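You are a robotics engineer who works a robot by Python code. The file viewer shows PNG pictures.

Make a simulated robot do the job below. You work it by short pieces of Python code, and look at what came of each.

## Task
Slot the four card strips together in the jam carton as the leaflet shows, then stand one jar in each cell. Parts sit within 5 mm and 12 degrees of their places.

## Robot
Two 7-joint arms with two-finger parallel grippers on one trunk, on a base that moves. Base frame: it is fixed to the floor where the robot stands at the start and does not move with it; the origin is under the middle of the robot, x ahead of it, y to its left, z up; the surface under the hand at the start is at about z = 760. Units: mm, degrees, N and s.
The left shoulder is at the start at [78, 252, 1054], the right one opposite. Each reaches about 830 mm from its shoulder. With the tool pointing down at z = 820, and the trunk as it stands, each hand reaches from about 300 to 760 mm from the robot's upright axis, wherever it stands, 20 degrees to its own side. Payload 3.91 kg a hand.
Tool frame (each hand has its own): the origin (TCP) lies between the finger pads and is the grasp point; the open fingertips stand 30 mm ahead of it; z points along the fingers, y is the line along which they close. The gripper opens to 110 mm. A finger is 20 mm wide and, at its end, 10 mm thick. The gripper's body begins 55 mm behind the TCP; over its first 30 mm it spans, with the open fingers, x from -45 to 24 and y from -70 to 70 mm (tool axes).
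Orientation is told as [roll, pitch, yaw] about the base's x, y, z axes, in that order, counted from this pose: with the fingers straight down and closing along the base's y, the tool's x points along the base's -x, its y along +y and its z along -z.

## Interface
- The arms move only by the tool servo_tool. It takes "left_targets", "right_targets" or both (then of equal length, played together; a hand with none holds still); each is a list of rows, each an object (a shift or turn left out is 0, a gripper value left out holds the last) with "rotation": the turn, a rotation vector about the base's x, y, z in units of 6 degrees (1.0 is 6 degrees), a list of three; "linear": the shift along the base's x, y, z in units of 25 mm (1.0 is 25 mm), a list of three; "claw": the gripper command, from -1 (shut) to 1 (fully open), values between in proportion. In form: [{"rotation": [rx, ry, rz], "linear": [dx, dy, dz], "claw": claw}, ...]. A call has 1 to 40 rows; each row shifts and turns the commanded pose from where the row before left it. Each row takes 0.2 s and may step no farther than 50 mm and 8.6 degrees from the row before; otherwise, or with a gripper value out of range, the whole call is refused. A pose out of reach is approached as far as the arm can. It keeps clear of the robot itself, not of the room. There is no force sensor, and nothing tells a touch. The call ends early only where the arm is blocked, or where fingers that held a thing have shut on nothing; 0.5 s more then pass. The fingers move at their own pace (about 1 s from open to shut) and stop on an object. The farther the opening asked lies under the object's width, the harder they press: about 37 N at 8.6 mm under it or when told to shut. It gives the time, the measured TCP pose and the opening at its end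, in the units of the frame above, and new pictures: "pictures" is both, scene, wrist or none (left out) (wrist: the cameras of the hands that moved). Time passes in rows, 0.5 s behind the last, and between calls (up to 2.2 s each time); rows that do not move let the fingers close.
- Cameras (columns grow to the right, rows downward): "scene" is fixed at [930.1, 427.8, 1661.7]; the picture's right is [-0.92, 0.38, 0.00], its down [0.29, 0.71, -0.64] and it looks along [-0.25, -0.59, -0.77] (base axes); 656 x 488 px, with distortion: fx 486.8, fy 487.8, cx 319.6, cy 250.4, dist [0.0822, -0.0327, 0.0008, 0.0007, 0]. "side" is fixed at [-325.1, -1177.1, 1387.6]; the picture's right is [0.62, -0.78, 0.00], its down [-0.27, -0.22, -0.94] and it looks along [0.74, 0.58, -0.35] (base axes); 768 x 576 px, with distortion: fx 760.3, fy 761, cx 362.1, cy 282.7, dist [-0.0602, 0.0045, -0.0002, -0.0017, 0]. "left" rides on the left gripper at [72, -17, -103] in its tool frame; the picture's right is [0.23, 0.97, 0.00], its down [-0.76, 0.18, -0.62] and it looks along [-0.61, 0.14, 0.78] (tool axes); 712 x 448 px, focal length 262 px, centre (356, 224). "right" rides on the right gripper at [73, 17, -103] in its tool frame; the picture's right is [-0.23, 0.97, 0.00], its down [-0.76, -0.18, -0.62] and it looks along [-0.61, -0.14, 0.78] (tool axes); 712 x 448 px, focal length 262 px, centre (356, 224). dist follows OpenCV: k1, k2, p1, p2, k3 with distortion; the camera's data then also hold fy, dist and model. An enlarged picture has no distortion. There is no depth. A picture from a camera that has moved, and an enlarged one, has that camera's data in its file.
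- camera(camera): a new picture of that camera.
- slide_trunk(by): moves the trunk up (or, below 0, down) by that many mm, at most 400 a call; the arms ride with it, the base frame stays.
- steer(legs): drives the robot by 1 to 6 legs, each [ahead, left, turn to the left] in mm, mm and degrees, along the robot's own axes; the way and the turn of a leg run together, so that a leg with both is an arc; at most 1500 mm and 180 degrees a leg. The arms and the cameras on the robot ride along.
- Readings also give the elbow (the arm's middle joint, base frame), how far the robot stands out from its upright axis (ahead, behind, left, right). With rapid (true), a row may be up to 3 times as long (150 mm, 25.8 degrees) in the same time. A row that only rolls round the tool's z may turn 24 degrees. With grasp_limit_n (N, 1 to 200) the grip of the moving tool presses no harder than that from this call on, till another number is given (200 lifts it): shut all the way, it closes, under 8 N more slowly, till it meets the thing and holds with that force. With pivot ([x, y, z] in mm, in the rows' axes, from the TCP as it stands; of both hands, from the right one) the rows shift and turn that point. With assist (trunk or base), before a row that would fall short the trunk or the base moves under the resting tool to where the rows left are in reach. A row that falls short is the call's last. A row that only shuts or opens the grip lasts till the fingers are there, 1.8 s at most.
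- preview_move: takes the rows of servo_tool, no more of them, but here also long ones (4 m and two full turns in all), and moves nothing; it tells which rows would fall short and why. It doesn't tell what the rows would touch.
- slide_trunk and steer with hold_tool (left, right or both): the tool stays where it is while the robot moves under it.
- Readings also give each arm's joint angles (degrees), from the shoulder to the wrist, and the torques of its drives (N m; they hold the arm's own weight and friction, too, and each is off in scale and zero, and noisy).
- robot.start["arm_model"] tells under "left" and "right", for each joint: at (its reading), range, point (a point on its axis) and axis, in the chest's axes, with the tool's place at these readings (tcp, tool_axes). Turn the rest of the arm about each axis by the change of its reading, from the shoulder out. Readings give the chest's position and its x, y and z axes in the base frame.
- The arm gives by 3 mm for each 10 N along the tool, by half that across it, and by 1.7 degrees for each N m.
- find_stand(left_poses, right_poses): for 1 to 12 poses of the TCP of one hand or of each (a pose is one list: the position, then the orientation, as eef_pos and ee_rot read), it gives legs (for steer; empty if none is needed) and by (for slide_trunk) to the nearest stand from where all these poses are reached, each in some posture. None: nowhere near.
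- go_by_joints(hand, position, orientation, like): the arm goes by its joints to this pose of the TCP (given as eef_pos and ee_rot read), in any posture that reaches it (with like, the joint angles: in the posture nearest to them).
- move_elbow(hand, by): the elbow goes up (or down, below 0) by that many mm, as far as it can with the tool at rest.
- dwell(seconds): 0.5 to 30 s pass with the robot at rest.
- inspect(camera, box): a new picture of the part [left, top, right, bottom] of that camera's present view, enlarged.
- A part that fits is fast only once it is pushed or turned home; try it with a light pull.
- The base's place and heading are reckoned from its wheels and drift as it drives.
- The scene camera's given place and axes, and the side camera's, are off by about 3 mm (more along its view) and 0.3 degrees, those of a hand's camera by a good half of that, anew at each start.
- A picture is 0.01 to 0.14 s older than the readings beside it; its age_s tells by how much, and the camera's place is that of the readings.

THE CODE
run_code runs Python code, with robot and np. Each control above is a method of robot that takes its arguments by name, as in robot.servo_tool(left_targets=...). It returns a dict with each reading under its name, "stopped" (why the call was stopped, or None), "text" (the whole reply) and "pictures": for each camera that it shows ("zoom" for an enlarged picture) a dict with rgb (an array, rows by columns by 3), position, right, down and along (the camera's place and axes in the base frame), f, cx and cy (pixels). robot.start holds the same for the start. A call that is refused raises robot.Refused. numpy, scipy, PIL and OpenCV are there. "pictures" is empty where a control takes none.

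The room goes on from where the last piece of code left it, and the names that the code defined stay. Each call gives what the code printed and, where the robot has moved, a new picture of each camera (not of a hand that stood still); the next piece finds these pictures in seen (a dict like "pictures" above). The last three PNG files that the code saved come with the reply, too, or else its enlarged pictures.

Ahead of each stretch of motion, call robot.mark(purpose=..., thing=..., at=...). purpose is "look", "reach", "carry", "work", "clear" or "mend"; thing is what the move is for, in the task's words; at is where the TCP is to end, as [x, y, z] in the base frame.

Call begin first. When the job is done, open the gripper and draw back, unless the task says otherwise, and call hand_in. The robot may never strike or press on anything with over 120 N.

Request:
begin()

```text
The code runs in /workdir/runs/start0.
t: 0.0
left_eef_pos: [432.7, -11.6, 1111.4]
left_ee_rot: [0.0, 0.0, 0.2]
left_gripper_width: 109.7
left_joint angles: [140.3, 6.8, -67.4, 87.2, -72.0, 114.5, -92.0]
left_joint torques: [16.3, 1.78, 7.44, -2.49, -0.14, -0.05, -0.23]
left_elbow: [394.9, 264.8, 1167.8]
right_eef_pos: [367.1, -363.7, 1097.1]
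right_ee_rot: [0.0, 0.1, 0.1]
right_gripper_width: 109.7
right_joint angles: [31.4, 121.9, 27.3, 116.7, 129.8, -95.2, 36.9]
right_joint torques: [6.16, 11.32, 3.79, -5.2, -0.01, -0.05, -0.03]
right_elbow: [111.2, -530.6, 1242.0]
trunk travel left (down, up): [-316.0, 198.0]
robot x, y, heading: [-1.0, 1.3, -0.0]
stands out: [486.0, 313.0, 333.0, 608.0]
chest position: [60.4, 0.3, 1064.8]
chest axes: [[0.8411, 0.0, -0.5409], [0.0, 1.0, 0.0], [0.5409, 0.0, 0.8411]]
at 0 s; pictures: scene, right, left, side
```

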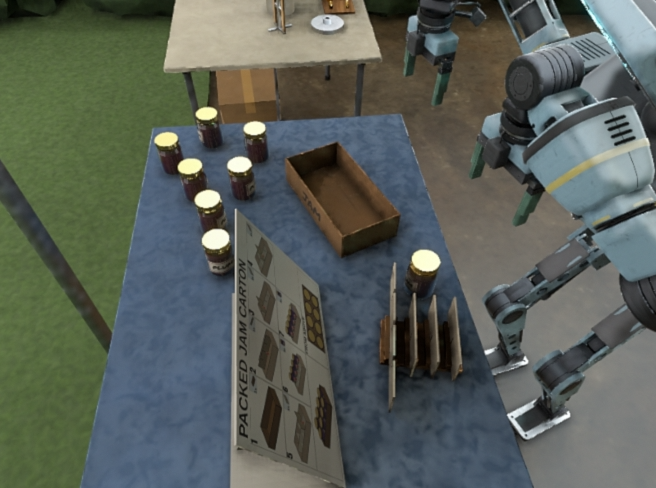

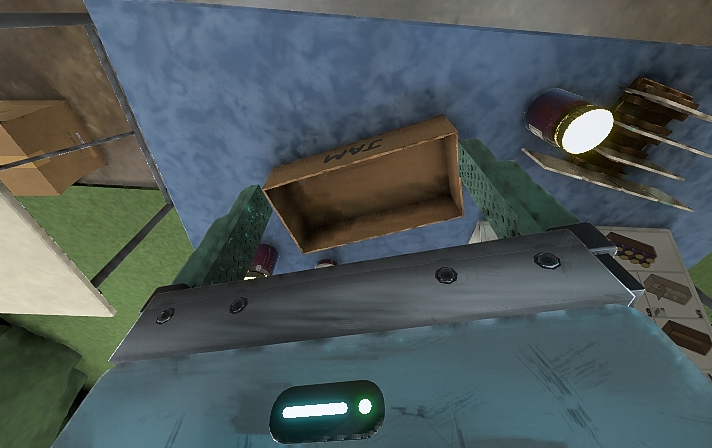

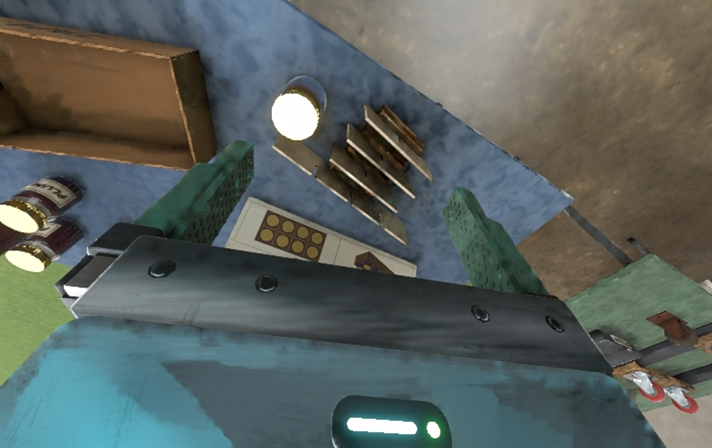

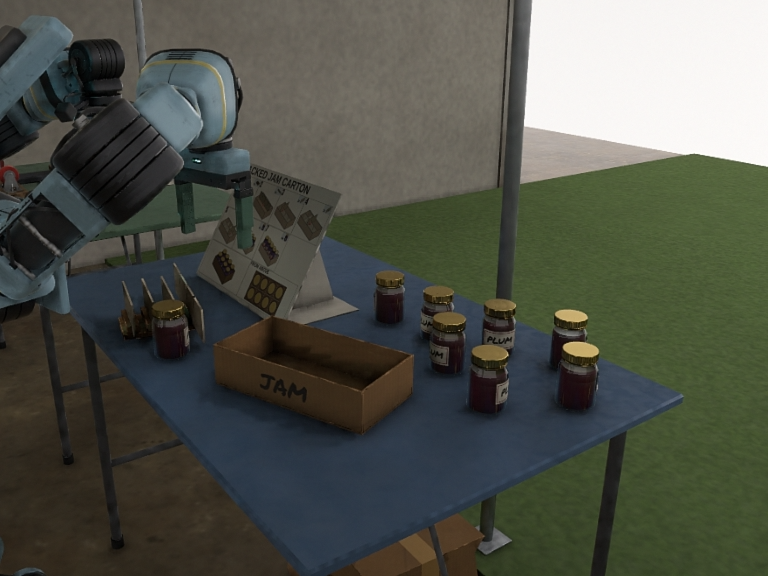

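```python
from PIL import Image
def save(p,name):
    Image.fromarray(p['rgb']).save(name)
print(robot.start.keys())
print(robot.start['arm_model'])
for k,p in robot.start['pictures'].items():
    print(k,{a:b for a,b in p.items() if a!='rgb'})
r=robot.inspect(camera='side',box=[190,160,350,320]); save(r['pictures']['zoom'],'a.png'); print(r['pictures']['zoom']['rgb'].shape)
r=robot.inspect(camera='scene',box=[215,200,375,488]); save(r['pictures']['zoom'],'b.png'); print(r['pictures']['zoom']['rgb'].shape)
r=robot.inspect(camera='scene',box=[360,240,490,420]); save(r['pictures']['zoom'],'c.png')
print(r['text'])
print({a:b for a,b in r['pictures']['zoom'].items() if a!='rgb'})
```

```text
dict_keys(['stopped', 'text', 't', 'left_eef_pos', 'left_ee_rot', 'left_gripper_width', 'left_joint angles', 'left_joint torques', 'left_elbow', 'right_eef_pos', 'right_ee_rot', 'right_gripper_width', 'right_joint angles', 'right_joint torques', 'right_elbow', 'trunk travel left (down, up)', 'robot x, y, heading', 'stands out', 'chest position', 'chest axes', 'pictures', 'arm_model'])
{'left': {'at': [140.34, 6.81, -67.38, 87.18, -72.04, 114.46, -92.02], 'range': [[-66.0, 170.0], [-23.0, 147.0], [-147.0, 147.0], [2.0, 144.0], [-164.0, 164.0], [-115.0, 115.0], [-172.0, 172.0]], 'point': [[20.0, 182.0, 0.0], [20.0, 252.0, 0.0], [83.3, 263.8, 76.3], [224.1, 264.0, 264.3], [224.3, 179.5, 322.8], [183.6, -10.6, 399.4], [213.3, -10.6, 353.2]], 'axis': [[0.0, -1.0, 0.0], [-0.7699, 0.0, 0.6382], [-0.6337, -0.1186, -0.7645], [0.7398, -0.3819, -0.554], [0.1948, 0.9096, -0.3669], [0.8407, 0.0378, 0.5401], [-0.5405, 0.0, 0.8413]], 'slides': [False, False, False, False, False, False, False], 'tcp': [286.3, -10.6, 239.6], 'tool_axes': [[-0.8413, -0.0026, -0.5405], [-0.0022, 1.0, -0.0014], [0.5405, 0.0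, -0.8413]]}, 'right': {'at': [31.38, 121.91, 27.33, 116.75, 129.8, -95.2, 36.94], 'range': [[-66.0, 170.0], [-23.0, 147.0], [-147.0, 147.0], [2.0, 144.0], [-164.0, 164.0], [-115.0, 115.0], [-172.0, 172.0]], 'point': [[20.0, -182.0, 0.0], [20.0, -252.0, 0.0], [-7.5, -336.7, 45.1], [-54.9, -527.2, 174.1], [6.1, -487.8, 246.7], [135.7, -362.7, 352.7], [165.4, -362.7, 306.4]], 'axis': [[0.0, -1.0, 0.0], [-0.8538, 0.0, -0.5206], [-0.2752, -0.8489, 0.4513], [-0.7846, 0.4696, 0.4048], [0.62, 0.5988, 0.507], [0.5055, -0.7991, 0.3255], [0.5415, 0.0001, -0.8407]], 'slides': [False, False, False, False, False, False, False], 'tcp': [238.5, -362.7, 192.9], 'tool_axes': [[-0.8407, -0.0002, -0.5415], [-0.0002, 1.0, -0.0001], [0.5415, 0.0001, -0.8407]]}}
scene {'position': array([ 930.1,  427.8, 1661.7]), 'right': array([-0.9232,  0.3843,  0.    ]), 'down': array([ 0.2943,  0.7071, -0.6429]), 'along': array([-0.2471, -0.5936, -0.7659]), 'f': 486.8, 'cx': 319.6, 'cy': 250.4, 'fy': 487.8, 'dist': array([ 0.0822, -0.0327,  0.0008,  0.0007,  0.    ]), 'model': 'radial', 'age_s': 0.038}
right {'position': array([ 294.1, -344.7, 1200.8]), 'right': array([ 2.254e-01,  9.743e-01, -6.000e-04]), 'down': array([ 0.7618, -0.1758,  0.6236]), 'along': array([ 0.6073, -0.141 , -0.7818]), 'f': 262.5, 'cx': 356.0, 'cy': 224.0, 'age_s': 0.017}
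left {'position': array([ 360.1,  -27.5, 1214. ]), 'right': array([-2.294e-01,  9.734e-01,  7.000e-04]), 'down': array([0.7616, 0.1791, 0.6229]), 'along': array([ 0.6061,  0.1435, -0.7823]), 'f': 262.5, 'cx': 356.0, 'cy': 224.0, 'age_s': 0.042}
side {'position': array([ -325.1, -1177.1,  1387.6]), 'right': array([ 0.6208, -0.784 ,  0.    ]), 'down': array([-0.272 , -0.2153, -0.9379]), 'along': array([ 0.7353,  0.5822, -0.3469]), 'f': 760.3, 'cx': 362.1, 'cy': 282.7, 'fy': 761.0, 'dist': array([-0.0602,  0.0045, -0.0002, -0.0017,  0.    ]), 'model': 'radial', 'age_s': 0.024}
(576, 768, 3)
(489, 656, 3)
2.75 times; it has an f, cx and cy of its own
{'position': array([ 930.1,  427.8, 1661.7]), 'right': array([-0.9232,  0.3843,  0.    ]), 'down': array([ 0.2943,  0.7071, -0.6429]), 'along': array([-0.2471, -0.5936, -0.7659]), 'f': 1337.7, 'cx': 41.3, 'cy': 28.5, 'age_s': 0.038}
at 0 s; pictures: a.png, b.png, c.png
```

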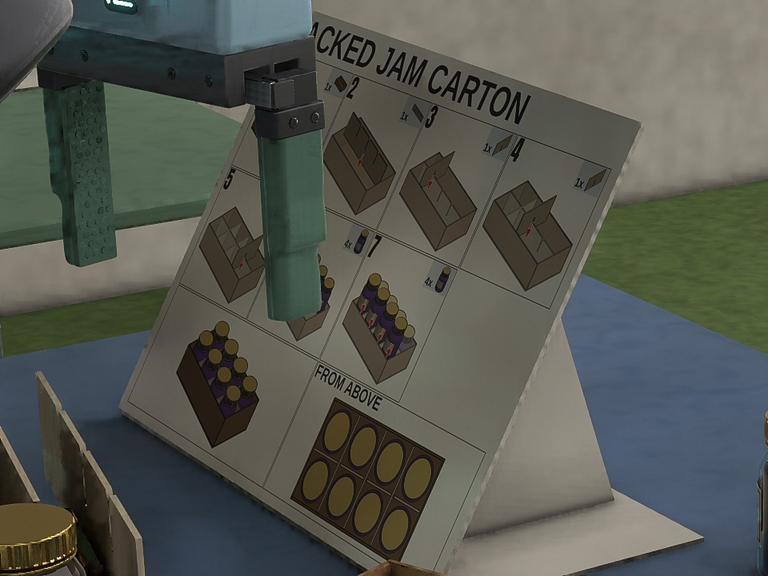

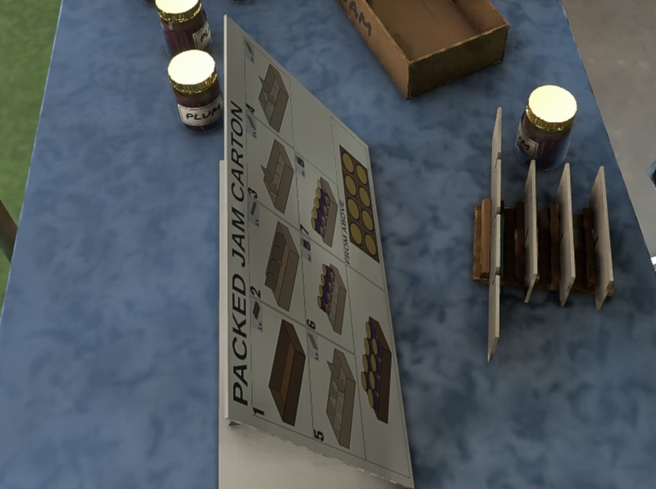

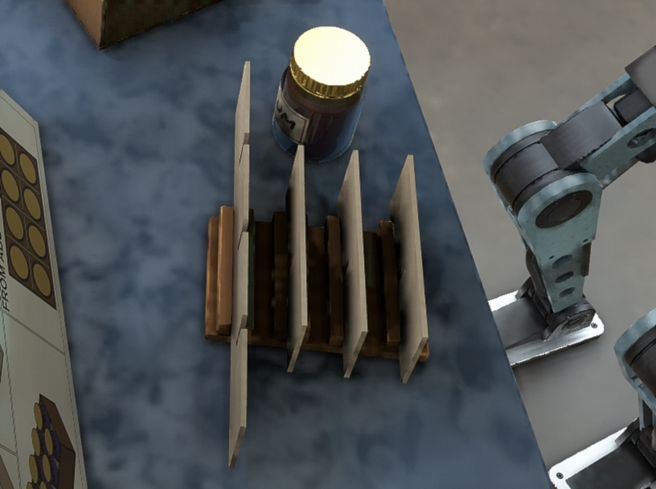

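```python
def zoom(cam,box,name=None):
    r=robot.inspect(camera=cam,box=[int(b) for b in box]); p=r['pictures']['zoom']
    if name: save(p,name)
    return p
z1=zoom('side',[245,175,315,228],'a.png')
z2=zoom('side',[215,200,305,268],'b.png')
z3=zoom('scene',[225,290,335,460],'c.png')
print(z1['f'],z2['f'],z3['f'])
```

```text
8246.7 6431.8 1426.5
at 0 s; pictures: a.png, b.png, c.png
```

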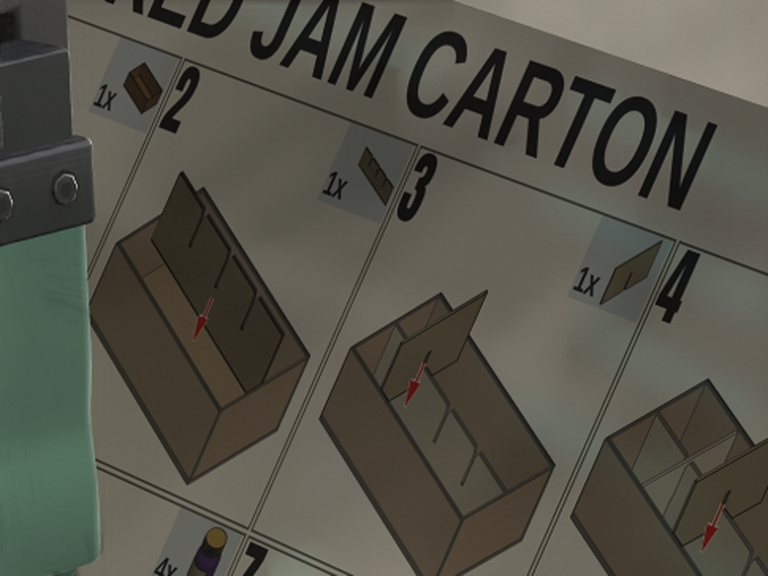

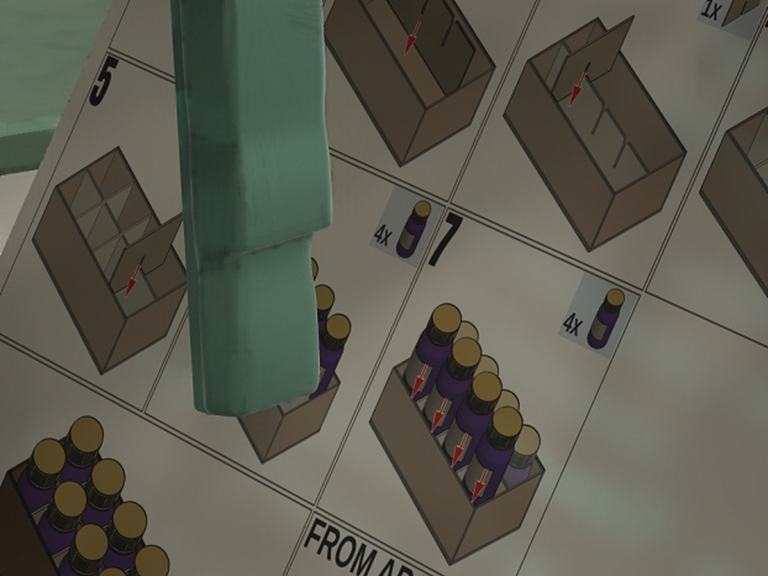

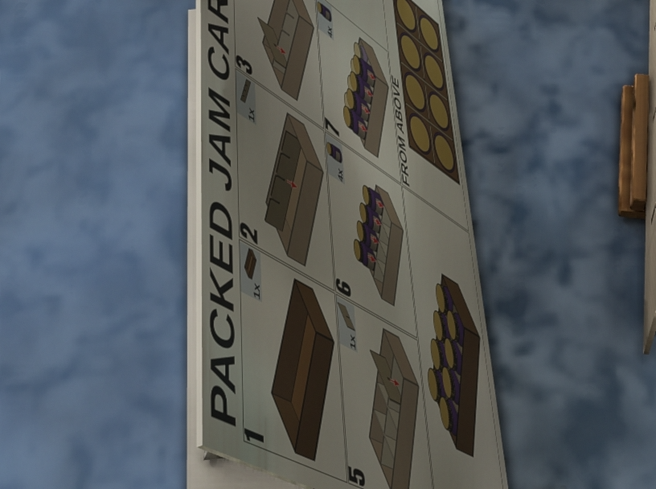

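```python
zc1=zoom('scene',[275,135,410,265],'a.png')
zc2=zoom('side',[205,300,425,440],'b.png')
zr2=zoom('side',[105,255,225,365],'c.png')
```

```text
at 0 s; pictures: a.png, b.png, c.png
```

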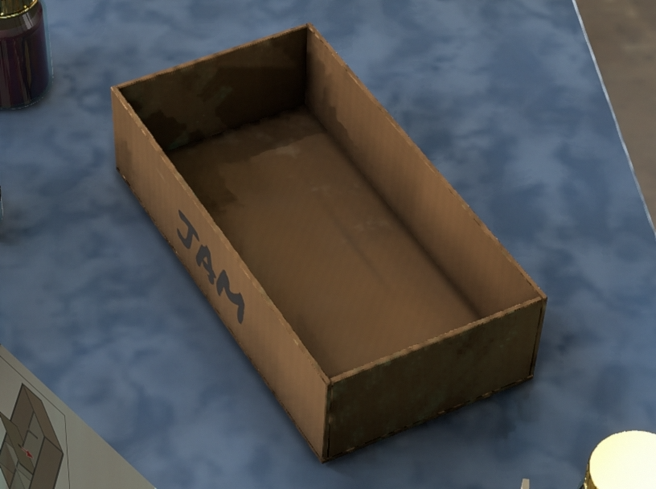

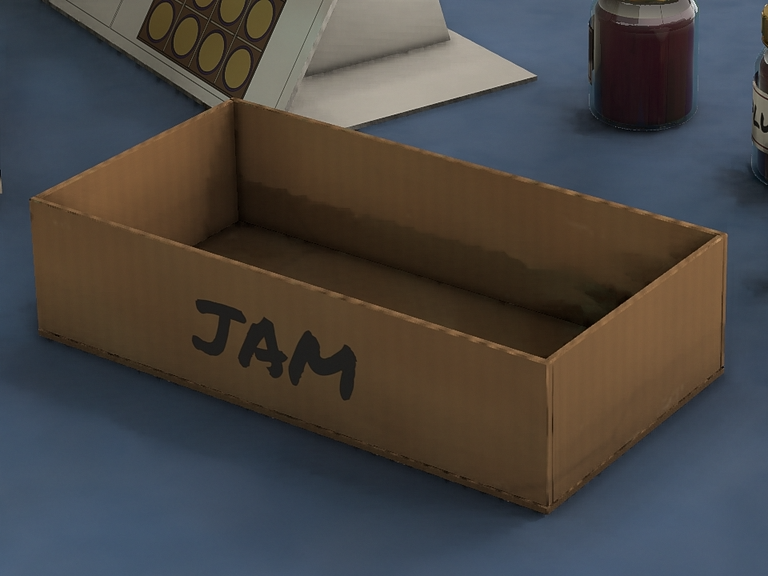

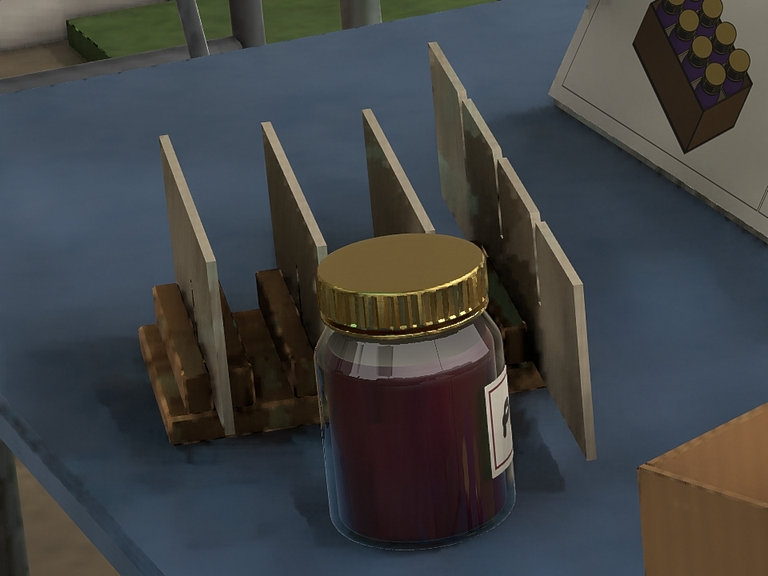

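```python
zc3=zoom('right',[250,105,480,260],'a.png')
zr3=zoom('left',[255,70,450,255],'b.png')
zr4=zoom('right',[510,65,712,220],'c.png')
```

```text
at 0 s; pictures: a.png, b.png, c.png
```

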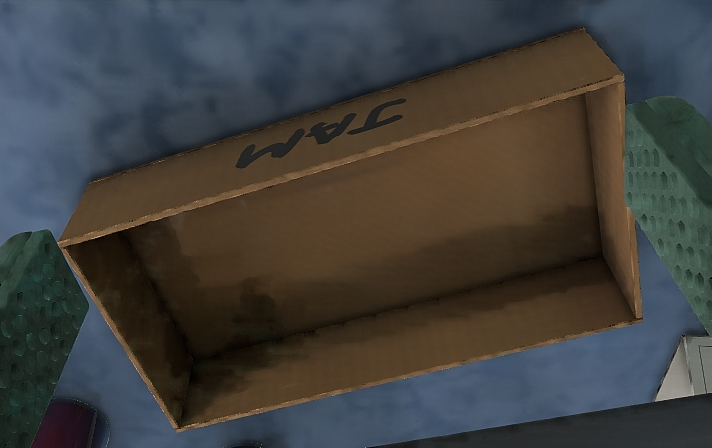

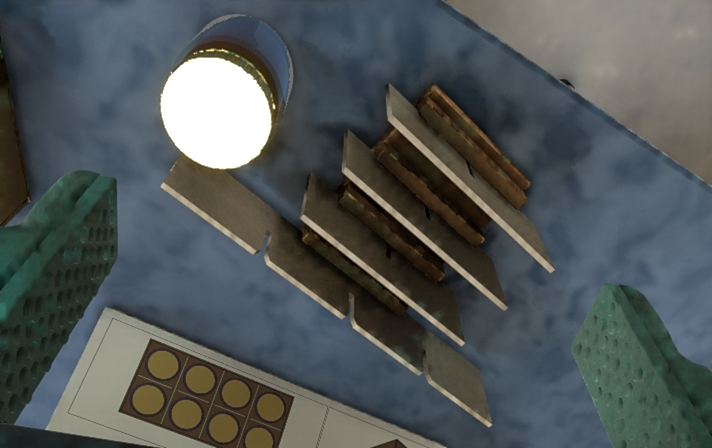

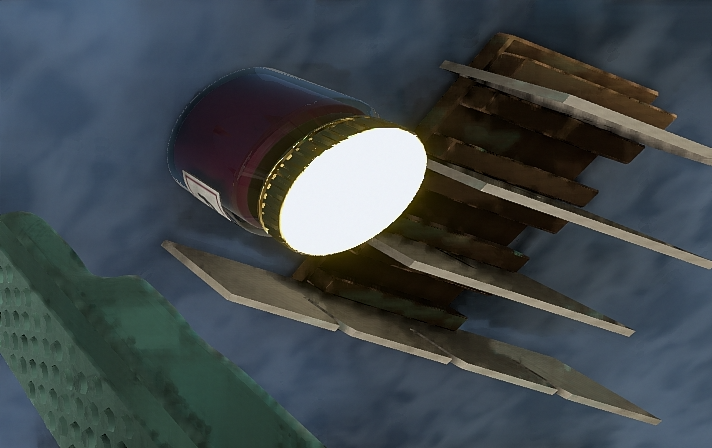

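```python
import cv2
from scipy.spatial.transform import Rotation as Rot
from scipy.optimize import least_squares
np.set_printoptions(precision=1,suppress=True,linewidth=150)
def Rcam(p):
    R=np.array([p['right'],p['down'],p['along']],float)
    u,s,vt=np.linalg.svd(R); return u@vt
def ray(p,uv):
    f=p['f']; fy=p.get('fy',f)
    if 'dist' in p and p['dist'] is not None:
        K=np.array([[f,0,p['cx']],[0,fy,p['cy']],[0,0,1]])
        x,y=cv2.undistortPoints(np.array([[uv]],float),K,np.array(p['dist']))[0,0]
    else:
        x=(uv[0]-p['cx'])/f; y=(uv[1]-p['cy'])/fy
    d=Rcam(p).T@np.array([x,y,1.]); return np.array(p['position'],float),d/np.linalg.norm(d)
def proj(p,X):
    X=np.atleast_2d(np.array(X,float)); c=(X-p['position'])@Rcam(p).T
    x=c[:,0]/c[:,2]; y=c[:,1]/c[:,2]
    if 'dist' in p and p['dist'] is not None:
        k1,k2,p1,p2,k3=p['dist']; r2=x*x+y*y; k=1+k1*r2+k2*r2**2+k3*r2**3
        x,y=x*k+2*p1*x*y+p2*(r2+2*x*x), y*k+p1*(r2+2*y*y)+2*p2*x*y
    o=np.c_[p['f']*x+p['cx'],p.get('fy',p['f'])*y+p['cy']]
    return o[0] if len(o)==1 else o
def onz(p,uv,z):
    o,d=ray(p,uv); return o+d*(z-o[2])/d[2]
def tri(obs):
    A=np.zeros((3,3));b=np.zeros(3);rs=[ray(p,uv) for p,uv in obs]
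    for o,d in rs:
        M=np.eye(3)-np.outer(d,d);A+=M;b+=M@o
    X=np.linalg.solve(A,b)
    return X,np.array([np.linalg.norm(np.cross(X-o,d)) for o,d in rs])
# carton top corners
C={
'nearL':[(zc1,(547,297)),(zc2,(30,198)),(zc3,(624,76))],
'nearR':[(zc1,(309,23)),(zc2,(548,362)),(zc3,(58,243))],
'farR':[(zc1,(111,87)),(zc2,(727,234)),(zc3,(177,431))],
'farL':[(zc1,(329,382)),(zc2,(234,97)),(zc3,(642,321))],
'nearLb':[(zc1,(533,377)),(zc2,(39,336)),(zc3,(584,27))],
'nearRb':[(zc2,(548,514)),(zc3,(90,181))],
'farRb':[(zc1,(117,171)),(zc2,(724,374))],
}
for k,o in C.items(): print(k,*tri(o))
zr1=zoom('scene',[360,240,490,420])
S={
'longR':[(zr1,(247,62)),(zr2,(578,285)),(zr3,(163,186)),(zr4,(229,298))],
'longL':[(zr1,(243,428)),(zr2,(433,42)),(zr3,(490,425)),(zr4,(659,421))],
'longRb':[(zr2,(591,459)),(zr4,(164,243))],
's3R':[(zr1,(301,146)),(zr3,(302,218)),(zr4,(413,265))],
's3L':[(zr1,(303,326)),(zr2,(366,110)),(zr3,(463,344)),(zr4,(632,333))],
's2R':[(zr1,(355,151)),(zr2,(322,247)),(zr3,(344,170)),(zr4,(484,187))],
's2L':[(zr1,(363,331)),(zr2,(266,123)),(zr3,(506,307))],
's1R':[(zr1,(410,156)),(zr2,(211,262)),(zr3,(389,117)),(zr4,(566,100))],
's1L':[(zr1,(424,336)),(zr2,(164,136)),(zr3,(553,270))],
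's1Rb':[(zr2,(230,435)),(zr3,(389,84)),(zr4,(443,64))],
}
for k,o in S.items(): print(k,*tri(o))
```

```text
nearL [ 447.1 -238.6  837.6] [1.5 2.3 2.3]
nearR [ 473.  -544.3  837.2] [2.9 1.4 2.8]
farR [ 627.9 -531.6  836.6] [3.4 1.6 3.1]
farL [ 600.9 -226.6  837.2] [1.3 1.8 2.1]
nearLb [ 446.3 -238.6  761.9] [2.  2.6 2.9]
nearRb [ 474.3 -543.6  758.7] [0.3 0.3]
farRb [ 626.9 -534.   760.8] [1. 1.]
longR [ 531.9 -111.6  842.8] [1.8 2.7 2.8 0.7]
longL [674.6 150.5 841.3] [0.5 1.5 2.4 1.2]
longRb [ 533.7 -107.5  768.7] [0.1 0.1]
s3R [533.1 -25.9 845.1] [0.6 1.8 1.4]
s3L [603.4 103.1 841.7] [1.1 2.3 2.4 0.8]
s2R [497.7  -7.  842.2] [1.4 2.5 2.6 0.8]
s2L [567.9 121.7 841.4] [1.  1.7 1.7]
s1R [462.6  12.  842.3] [1.3 2.2 2.1 1. ]
s1L [532.9 140.9 841.9] [1.2 2.  2.1]
s1Rb [463.9  14.9 769.6] [1.  1.3 1. ]
at 0 s; pictures: 014_zoom.png
```

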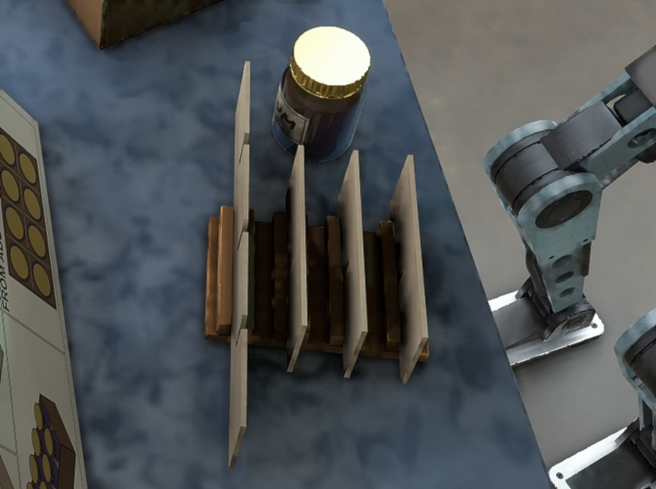

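```python
zj1=zoom('scene',[110,100,320,285],'a.png')
zj2=zoom('side',[365,255,610,425],'b.png')
P0=robot.start['pictures']
sc,sd=P0['scene'],P0['side']
for uv in [(402,114),(153,128),(535,487),(82,487)]: print('table',onz(sc,uv,760))
for uv in [(683,397),(307,572),(70,275)]: print('table s',onz(sd,uv,760))
print('leaflet top R',*tri([(sc,(236,209)),(sd,(341,194))]))
print('leaflet bot L',onz(sd,(196,275),762), onz(sc,(346,487),762), 'botR',onz(sc,(320,285),762))
```

```text
table [ 187.7 -685.3  760. ]
table [ 918.3 -908.5  760. ]
table [503.9 347.2 760. ]
table [1207.8   53.8  760. ]
table s [ 904.7 -903.4  760. ]
table s [ 195.1 -682.7  760. ]
table s [601.2 474.4 760. ]
leaflet top R [ 826.7 -213.6 1024.5] [2.6 2.6]
leaflet bot L [791.5 224.6 762. ] [799.2 229.4 762. ] botR [ 678.4 -174.4  762. ]
at 0 s; pictures: a.png, b.png
```

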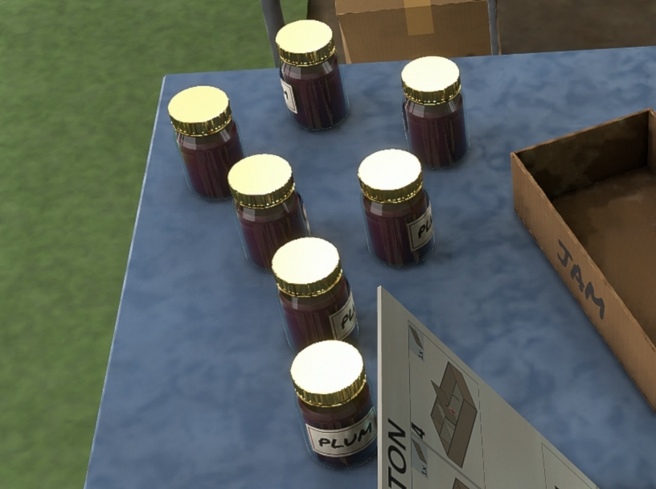

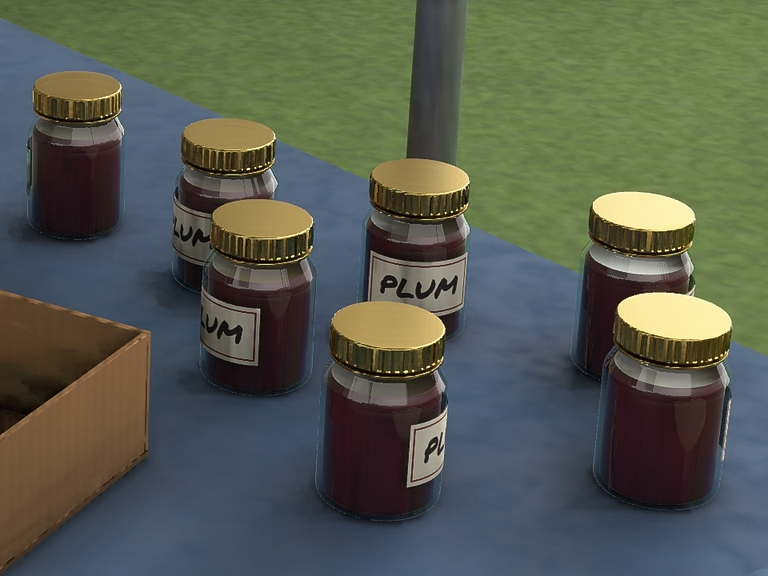

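```python
J={
'A':[(zj1,(328,367)),(zj2,(78,84))],
'B':[(zj1,(306,261)),(zj2,(228,133))],
'C':[(zj1,(390,170)),(zj2,(263,218))],
'D':[(zj1,(261,175)),(zj2,(420,175))],
'E':[(zj1,(431,74)),(zj2,(388,324))],
'F':[(zj1,(199,105)),(zj2,(643,211))],
'G':[(zj1,(305,36)),(zj2,(674,316))],
'H':[(zr1,(331,56)),(zr2,(401,264)),(zr3,(217,112)),(zr4,(353,191))],
}
for k,o in J.items():
    X,e=tri(o); print(k,X,e)
X=tri(J['E'])[0]; d=(X-zj2['position'])@zj2['along']; print('lid',114*d/zj2['f'],'body',131*d/zj2['f'])
X=tri(J['H'])[0]; d=(X-zr2['position'])@zr2['along']; print('lid',170*d/zr2['f'],'body',192*d/zr2['f'])
zoom('scene',[420,200,656,470],'a.png')
zoom('side',[0,290,380,576],'b.png')
for uv in [(487,350),(492,375),(508,414),(522,440)]: print('foot',onz(sc,uv,15))
for uv in [(118,547),(67,464)]: print('table leg',onz(sd,uv,0))
```

```text
A [ 867.2 -308.3  860.4] [1.4 1.4]
B [ 852.6 -436.5  860.7] [1.9 1.9]
C [ 749.  -527.   860.8] [1.5 1.5]
D [ 863.2 -565.8  861.2] [1.7 1.7]
E [ 667.9 -653.9  861.8] [1.5 1.5]
F [ 895.7 -693.3  861.1] [2.4 2.4]
G [ 769.8 -765.8  862.1] [2.3 2.3]
H [476.9 -80.9 860. ] [1.3 1.9 1.4 1.7]
lid 58.84865747274443 body 67.62433446429402
lid 60.572199839267405 body 68.41095511258436
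foot [   8.5 -161.9   15. ]
foot [ 51.2 -72.2  15. ]
foot [86.6 64.9 15. ]
foot [ 98.1 152.   15. ]
table leg [572.9 383.2   0. ]
table leg [707.3 852.    0. ]
at 0 s; pictures: a.png, b.png
```

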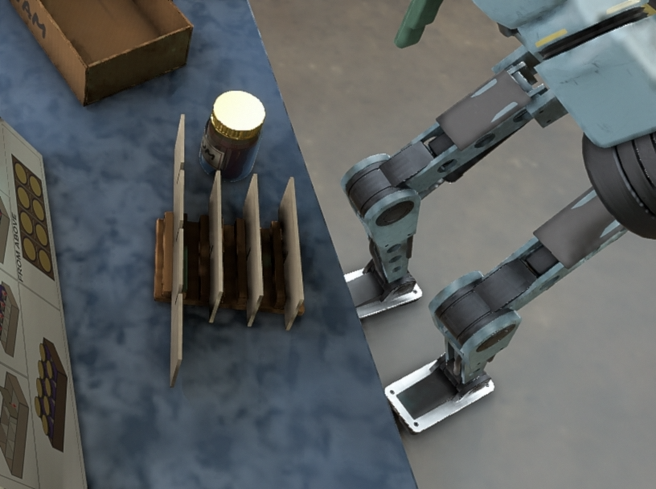

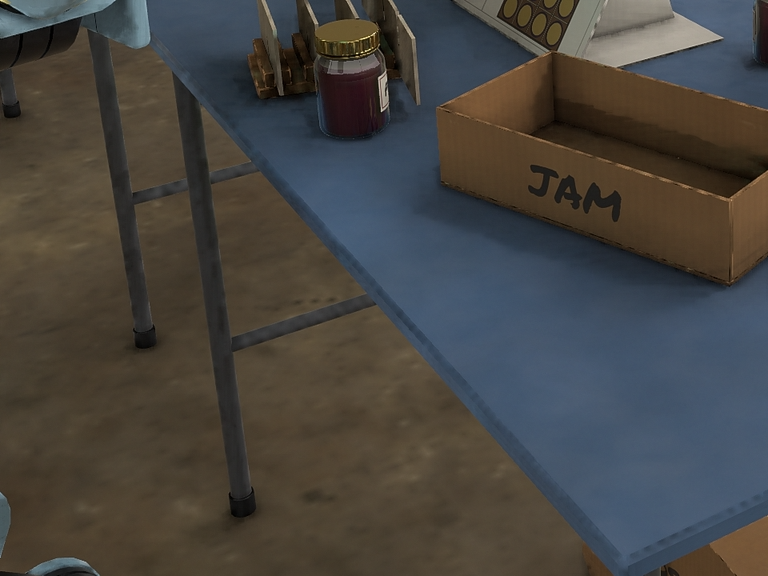

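```python
SZ={'scene':(656,488),'side':(768,576),'left':(712,448),'right':(712,448)}
def cur(cam):
    return P0[cam] if cam in('scene','side') else robot.camera(camera=cam)['pictures'][cam]
def zat(cam,X,k=6,name=None,base=None):
    p=base or cur(cam); u,v=proj(p,X); W,H=SZ[cam]
    w,h=W/k,H/k
    l=min(max(u-w/2,0),W-w); t=min(max(v-h/2,0),H-h)
    z=zoom(cam,[round(l),round(t),round(l+w),round(t+h)],name); z['cam']=cam
    return z
a=zat('left',[590,-10,820],6,'a.png')
b=zat('left',[520,70,810],6,'b.png')
c=zat('side',[540,0,810],8,'c.png')
print(a['f'],b['f'],c['f'])
```

```text
1567.9 1570.5 6019.3
at 0 s; pictures: a.png, b.png, c.png
```

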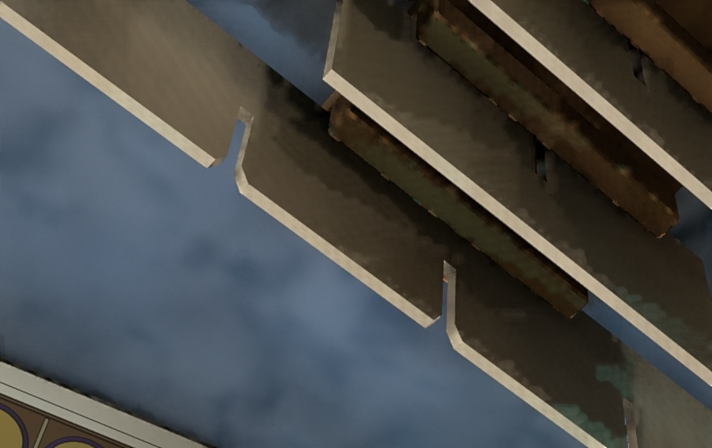

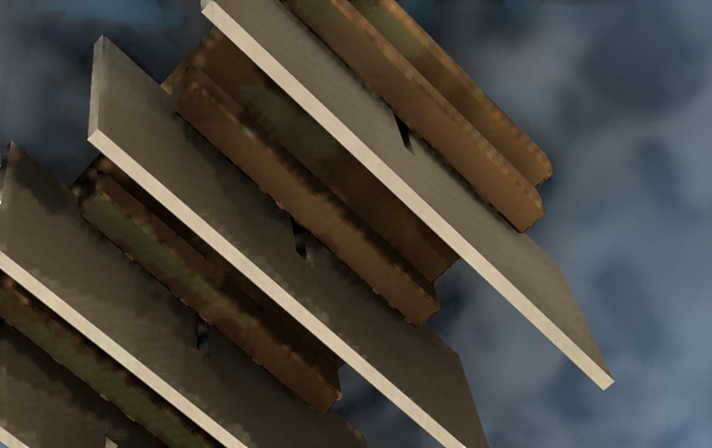

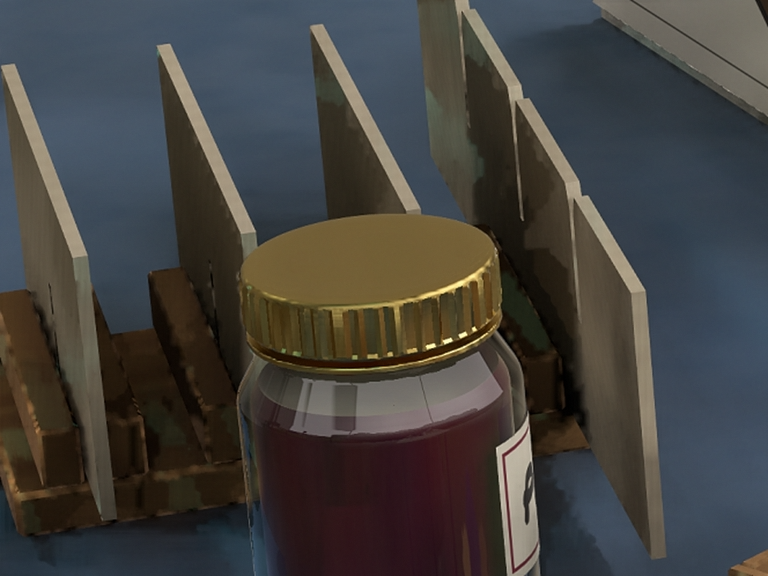

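```python
AM=robot.start['arm_model']
R0=np.diag([-1.,1,-1])
def rpy2R(rpy): return Rot.from_euler('xyz',rpy,degrees=True).as_matrix()@R0
def R2rpy(R): return Rot.from_matrix(R@R0.T).as_euler('xyz',degrees=True)
def fk_chest(hand,q):
    m=AM[hand]; R=np.eye(3); t=np.zeros(3); pts=[]
    for i in range(7):
        a=np.array(m['axis'][i]);a=a/np.linalg.norm(a);p=np.array(m['point'][i])
        pts.append(R@p+t)
        Ri=Rot.from_rotvec(a*np.radians(q[i]-m['at'][i])).as_matrix()
        t=R@(p-Ri@p)+t; R=R@Ri
    return R@np.array(m['tcp'])+t, R@np.array(m['tool_axes']).T, np.array(pts)
st=robot.start
Rc0=np.array(st['chest axes']).T; pc0=np.array(st['chest position'])
for h in('left','right'):
    p,R,pts=fk_chest(h,st[h+'_joint angles']); print(Rc0@p+pc0,R2rpy(Rc0@R)); print((Rc0@pts.T).T+pc0)
Lp=[[498,76,835,0,0,61.4],[568,38,835,0,0,61.4],[568,38,900,0,0,61.4],[550,-310,830,0,0,4.9],[550,-310,920,0,0,4.9],[563,-460,830,0,0,4.9],[563,-460,920,0,0,4.9]]
Rp=[[550,-79,835,0,0,61.4],[550,-79,950,0,0,61.4],[547,-497,830,0,0,94.9],[547,-497,930,0,0,94.9]]
print(robot.find_stand(left_poses=Lp,right_poses=Rp)['text'])
Jp={k:tri(o)[0] for k,o in J.items()}
Rj=[[*Jp[k][:2],875,0,0,0] for k in 'ABCDEFG']
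print(robot.find_stand(left_poses=Lp,right_poses=Rp+Rj)['text'])
print(robot.find_stand(right_poses=Rj)['text'])
```

```text
[ 430.6  -10.2 1111.1] [0.1 0.1 0.1]
[[  77.2  182.3 1054. ]
 [  77.2  252.3 1054. ]
 [ 171.8  264.1 1083.9]
 [ 391.9  264.2 1165.7]
 [ 423.7  179.7 1214.7]
 [ 430.9  -10.4 1301. ]
 [ 430.8  -10.4 1246.1]]
[ 365.5 -362.6 1098.2] [ 0.  -0.1 -0. ]
[[  77.2 -181.7 1054. ]
 [  77.2 -251.7 1054. ]
 [  78.5 -336.4 1106.8]
 [ 108.3 -526.9 1240.9]
 [ 198.9 -487.6 1269. ]
 [ 365.4 -362.7 1288.2]
 [ 365.3 -362.7 1233.2]]
legs: None
by: None
legs: None
by: None
legs: [[300.0, -225.0, 0.0], [0.0, 0.0, 15.0]]
by: 100.0
at 0 s; pictures: scene, side
```

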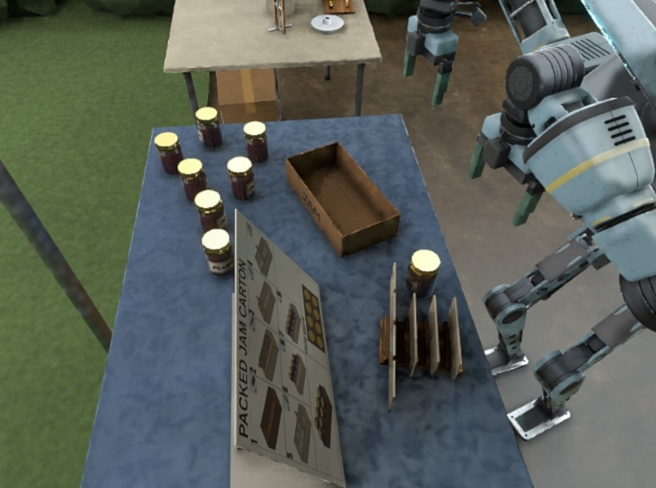

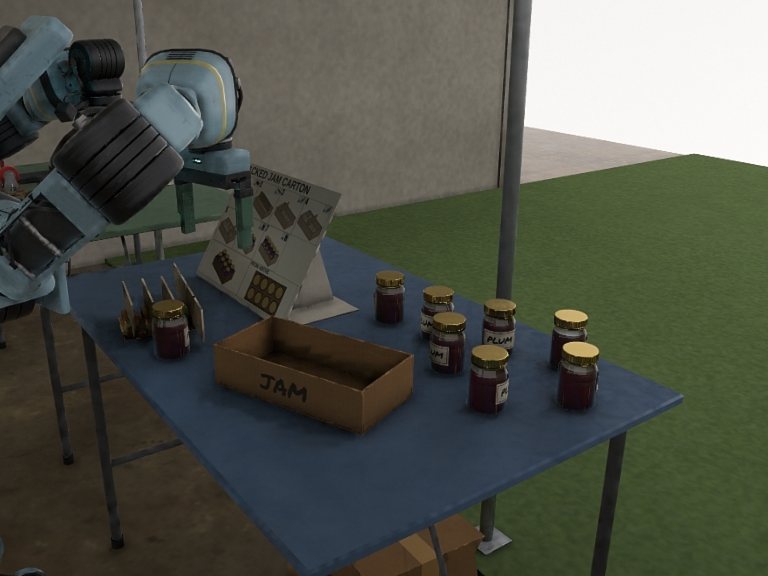

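```python
def Rz(a): return Rot.from_euler('z',a,degrees=True).as_matrix()
def toolR(yaw,tilt=0):
    # tilt>0: fingers point ahead (away from the camera side)
    return Rz(yaw)@Rot.from_euler('y',-tilt,degrees=True).as_matrix()@R0
def ik(hand,p,R,q0,stand=(0,0,0),w=0.02):
    Rb=Rz(stand[2]); pl=Rb.T@(np.array(p,float)-[stand[0],stand[1],0]); Rl=Rb.T@R
    pcx=Rc0.T@(pl-pc0); Rcx=Rc0.T@Rl
    rg=np.array(AM[hand]['range']); mid=rg.mean(1); half=(rg[:,1]-rg[:,0])/2
    def f(q):
        pp,RR,_=fk_chest(hand,q)
        return np.r_[pp-pcx,200*Rot.from_matrix(RR@Rcx.T).as_rotvec(),w*50*((q-mid)/half)**4]
    s=least_squares(f,np.clip(q0,rg[:,0]+1,rg[:,1]-1),bounds=(rg[:,0],rg[:,1]),max_nfev=60)
    return s.x,np.linalg.norm(s.fun[:6]),np.min(np.minimum(s.x-rg[:,0],rg[:,1]-s.x))
def rel(pose,stand):
    p,yaw,tilt=pose
    pl=Rz(stand[2]).T@(np.array(p,float)-[stand[0],stand[1],0])
    return [*map(float,pl),*map(float,R2rpy(toolR(yaw-stand[2],tilt)))]
LP={'s1':([498,76,835],61.4,0),'s3':([568,38,835],61.4,0),'slot1':([550,-310,830],4.9,0),'slot1u':([550,-310,920],4.9,0),'slot3':([563,-460,830],4.9,0),'slot3u':([563,-460,920],4.9,0),'H':([477,-81,875],0,0)}
RP={'long':([547,-497,830],94.9,0),'longu':([547,-497,930],94.9,0),'A':([867,-308,875],0,30),'F':([896,-693,875],0,30),'G':([770,-766,875],0,30),'c_nl':([490,-276,880],0,0),'c_nr':([510,-500,880],0,0)}
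import time
for stand in [(100,-250,-17),(150,-270,-17),(120,-300,-5),(170,-300,-10)]:
    print(stand,'d',382-(0.956*stand[0]-0.292*stand[1]))
    for h,PP in(('left',LP),('right',RP)):
        for k,ps in PP.items():
            q,e,m=ik(h,ps[0],toolR(ps[1],ps[2]),np.array(st[h+'_joint angles']),stand)
            r=robot.find_stand(**{h+'_poses':[rel(ps,stand)]})
            print('  ',h,k,q.round(0),round(e,1),round(m),r['legs'],r['by'])
```

```text
(100, -250, -17) d 213.4
   left s1 [ 62. 112. -48. 140. -90.  65. -65.] 0.0 4 [] 0.0
   left s3 [ 83.  90. -56. 129. -94.  86. -62.] 0.0 15 [] 0.0
   left slot1 [126.  26. -99. 111. -90.  82. -74.] 0.0 33 [] 0.0
   left slot1u [136.  27. -95. 110. -79.  87. -75.] 0.0 28 [] 0.0
   left slot3 [124.   1. -98.  79. -87.  82. -80.] 0.0 24 [[75.0, 0.0, 0.0]] 0.0
   left slot3u [135.   1. -96.  78. -77.  87. -82.] 0.0 24 [[75.0, 0.0, 0.0]] 0.0
   left H [ 90.  67. -51. 144. -88. 106. -89.] 15.3 0 [] 100.0
   right long [-62. 147.  90. 106.  85. -86. -39.] 14.3 0 [] 0.0
   right longu [-48. 147.  90. 105.  98. -90. -40.] 15.4 0 [] 0.0
   right A [-65. 147.  90.  98.  54. -35.  57.] 255.0 0 [[150.0, 150.0, 0.0]] 0.0
   right F [-62. 147.  90.  62.  77. -38.  17.] 130.1 0 [[225.0, 0.0, 0.0]] 0.0
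   right G [-59. 147.  90.  53.  87. -54.   3.] 23.3 0 [[150.0, 0.0, 0.0]] 0.0
   right c_nl [-58. 147.  90. 128.  87. -64.  78.] 138.8 0 [] 0.0
   right c_nr [-44. 147.  77. 112.  98. -81.  60.] 0.0 0 [] 0.0
(150, -270, -17) d 159.76
   left s1 [ 45. 131. -49. 144. -82.  41. -75.] 12.2 0 [] 100.0
   left s3 [ 57. 106. -39. 138. -90.  70. -62.] 0.0 6 [] 0.0
   left slot1 [ 126.   28. -100.  122.  -92.   82.  -64.] 0.0 22 [] 0.0
   left slot1u [136.  29. -94. 122. -78.  86. -66.] 0.0 22 [] 0.0
   left slot3 [125.   3. -99.  92. -88.  81. -70.] 0.0 26 [] 0.0
   left slot3u [136.   4. -95.  91. -77.  86. -71.] 0.0 27 [] 0.0
   left H [ 73.  63. -32. 144. -82. 115. -89.] 53.8 0 [[-75.0, 0.0, 0.0]] 0.0
   right long [-62. 147.  90. 115.  85. -88. -30.] 5.2 0 [] 0.0
   right longu [-47. 147.  90. 114. 100. -90. -31.] 5.9 0 [] 100.0
   right A [-65. 147.  90. 103.  53. -38.  61.] 236.2 0 [[150.0, 75.0, 0.0]] 0.0
   right F [-61. 147.  90.  65.  77. -44.  20.] 90.4 0 [[150.0, 0.0, 0.0]] 0.0
   right G [-49. 144.  70.  64.  97. -50.  11.] 0.0 3 [[75.0, 0.0, 0.0]] 0.0
   right c_nl [-58. 147.  90. 134.  86. -64.  84.] 143.8 0 [] 0.0
   right c_nr [-42. 146.  76. 122.  98. -79.  69.] 0.0 1 [] 0.0
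(120, -300, -5) d 179.68
   left s1 [ 47.  96. -24. 133. -92.  79. -72.] 0.0 11 [] 0.0
   left s3 [115.  77. -87. 122. -94.  87. -69.] 0.0 22 [] 0.0
   left slot1 [ 126.   19. -100.  109.  -90.   81.  -80.] 0.0 34 [] 0.0
   left slot1u [136.  19. -95. 109. -78.  86. -81.] 0.0 29 [] 0.0
   left slot3 [124.  -7. -97.  79. -88.  83. -84.] 0.0 16 [[0.0, -75.0, 0.0]] 0.0
   left slot3u [135.  -7. -94.  78. -77.  87. -86.] 0.0 16 [[0.0, -75.0, 0.0]] 0.0
   left H [128.  66. -93. 143. -87.  89. -97.] 0.0 1 [] 0.0
   right long [-44. 141.  68. 119.  93. -73. -23.] 0.0 6 [] 0.0
   right longu [-33. 140.  74. 118. 106. -81. -26.] 0.0 7 [] 0.0
   right A [-63. 147.  90.  95.  55. -45.  64.] 178.3 0 [[150.0, 75.0, 0.0]] 0.0
   right F [-59. 147.  90.  51.  81. -53.  16.] 31.3 0 [[150.0, 0.0, 0.0]] 0.0
   right G [-37. 130.  54.  76.  98. -45.  20.] 0.0 17 [[75.0, 0.0, 0.0]] 0.0
   right c_nl [-57. 147.  90. 129.  88. -68.  92.] 113.9 0 [] 0.0
   right c_nr [-36. 138.  69. 127.  99. -76.  76.] 0.0 9 [] 0.0
(170, -300, -10) d 131.88000000000002
   left s1 [ 58. 120. -49. 144. -89.  57. -74.] 2.1 0 [] 100.0
   left s3 [ 51.  98. -29. 136. -92.  78. -66.] 0.0 8 [] 0.0
   left slot1 [ 126.   24. -100.  123.  -92.   81.  -66.] 0.0 21 [] 0.0
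   left slot1u [136.  25. -93. 122. -78.  86. -68.] 0.0 22 [] 0.0
   left slot3 [125.  -1. -98.  94. -88.  82. -71.] 0.0 22 [] 0.0
   left slot3u [136.  -1. -94.  93. -77.  85. -72.] 0.0 22 [] 0.0
   left H [ 77.  61. -36. 144. -83. 115. -94.] 49.4 0 [[-75.0, 0.0, 0.0]] 0.0
   right long [-46. 144.  71. 124.  91. -75. -18.] 0.0 3 [] 0.0
   right longu [-34. 143.  77. 123. 106. -81. -22.] 0.0 4 [] 0.0
   right A [-64. 147.  90. 102.  54. -44.  66.] 191.3 0 [[150.0, 0.0, 0.0]] 0.0
   right F [-59. 147.  90.  61.  78. -55.  21.] 26.8 0 [[150.0, 0.0, 0.0]] 0.0
   right G [-37. 131.  56.  84.  92. -46.  25.] 0.0 16 [] 0.0
   right c_nl [-58. 147.  90. 136.  87. -65.  93.] 134.2 0 [] 0.0
   right c_nr [-38. 141.  73. 132.  98. -77.  80.] 0.0 6 [] 0.0
at 0 s; pictures: scene, side
```

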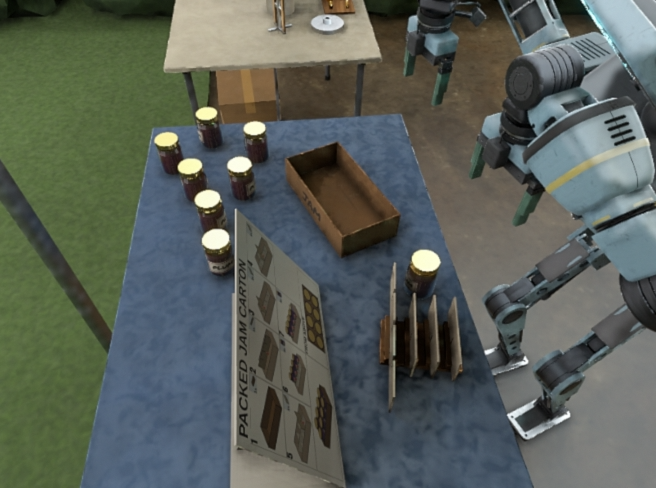

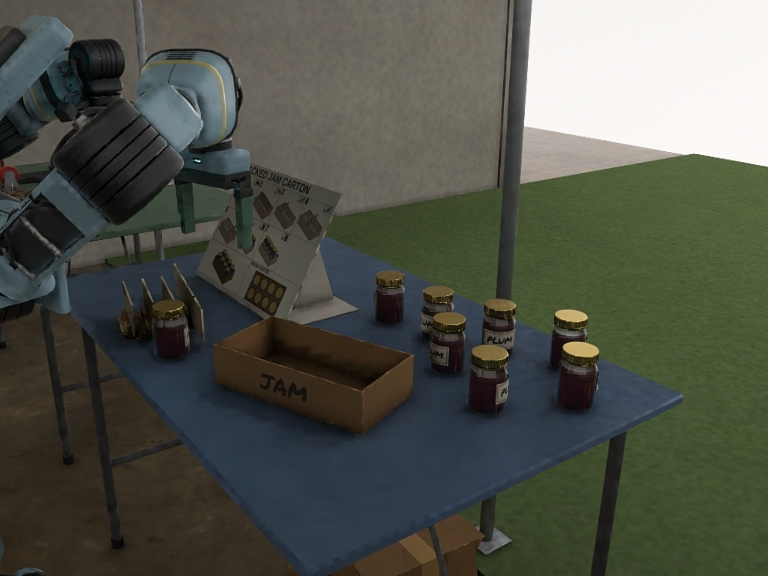

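```python
def onplane(p,uv,n,c):
    o,d=ray(p,uv); n=np.array(n,float); return o+d*(c-n@o)/(n@d)
zb=zoom('side',[280,400,680,576],'a.png')
zt=zoom('scene',[440,0,656,330],'b.png')
zs=zoom('side',[0,0,300,576],'c.png')
nT=np.array([0.956,-0.292,0]); sT=np.array([0.292,0.956,0])
for y in(-100,-130): print('R knee',onplane(sc,(505,305),[0,1,0],y),'ankle',onplane(sc,(513,352),[0,1,0],y),'hip',onplane(sc,(585,240),[0,1,0],y))
for y in(100,130): print('L knee',onplane(sc,(560,370),[0,1,0],y),'ankle',onplane(sc,(553,405),[0,1,0],y))
print('L foot',[onz(sc,uv,10) for uv in[(508,414),(522,440),(569,417)]])
print('R foot heel',[onz(sc,uv,10) for uv in[(528,362)]])
for uv in[(617,440),(601,570)]:
    X=onplane(sd,uv,nT,382+760-55); print('far right leg',X,X@sT)
for z in(200,300,400): print('box',z,[onz(sd,uv,z) for uv in[(462,517),(481,535),(330,572)]])
```

```text
R knee [ 130.9 -100.   471.1] ankle [ -38.8 -100.    74. ] hip [ -45.6 -100.   677.5]
R knee [  85.5 -130.   403.4] ankle [ -93.8 -130.   -16.3] hip [-101.1 -130.   621.6]
L knee [ 74.8 100.  397.5] ankle [-58.9 100.   39.6]
L knee [153.1 130.  513.2] ankle [ 31.6 130.  188. ]
L foot [array([84. , 63.8, 10. ]), array([ 95.6, 151.1,  10. ]), array([-98. , 146.5,  10. ])]
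R foot heel [array([-102.5,  -68. ,   10. ])]
far right leg [ 890.9 -806.   645. ] -510.3886177228152
far right leg [ 888.8 -812.8  353.2] -517.5322493456777
box 200 [array([1040.1, -410.9,  200. ]), array([1009.5, -482.7,  200. ]), array([ 691.1, -281.7,  200. ])]
box 300 [array([ 925.2, -475.4,  300. ]), array([ 897.1, -541.1,  300. ]), array([ 605.5, -357.1,  300. ])]
box 400 [array([ 810.2, -539.9,  400. ]), array([ 784.7, -599.6,  400. ]), array([ 520. , -432.5,  400. ])]
at 0 s; pictures: a.png, b.png, c.png
```

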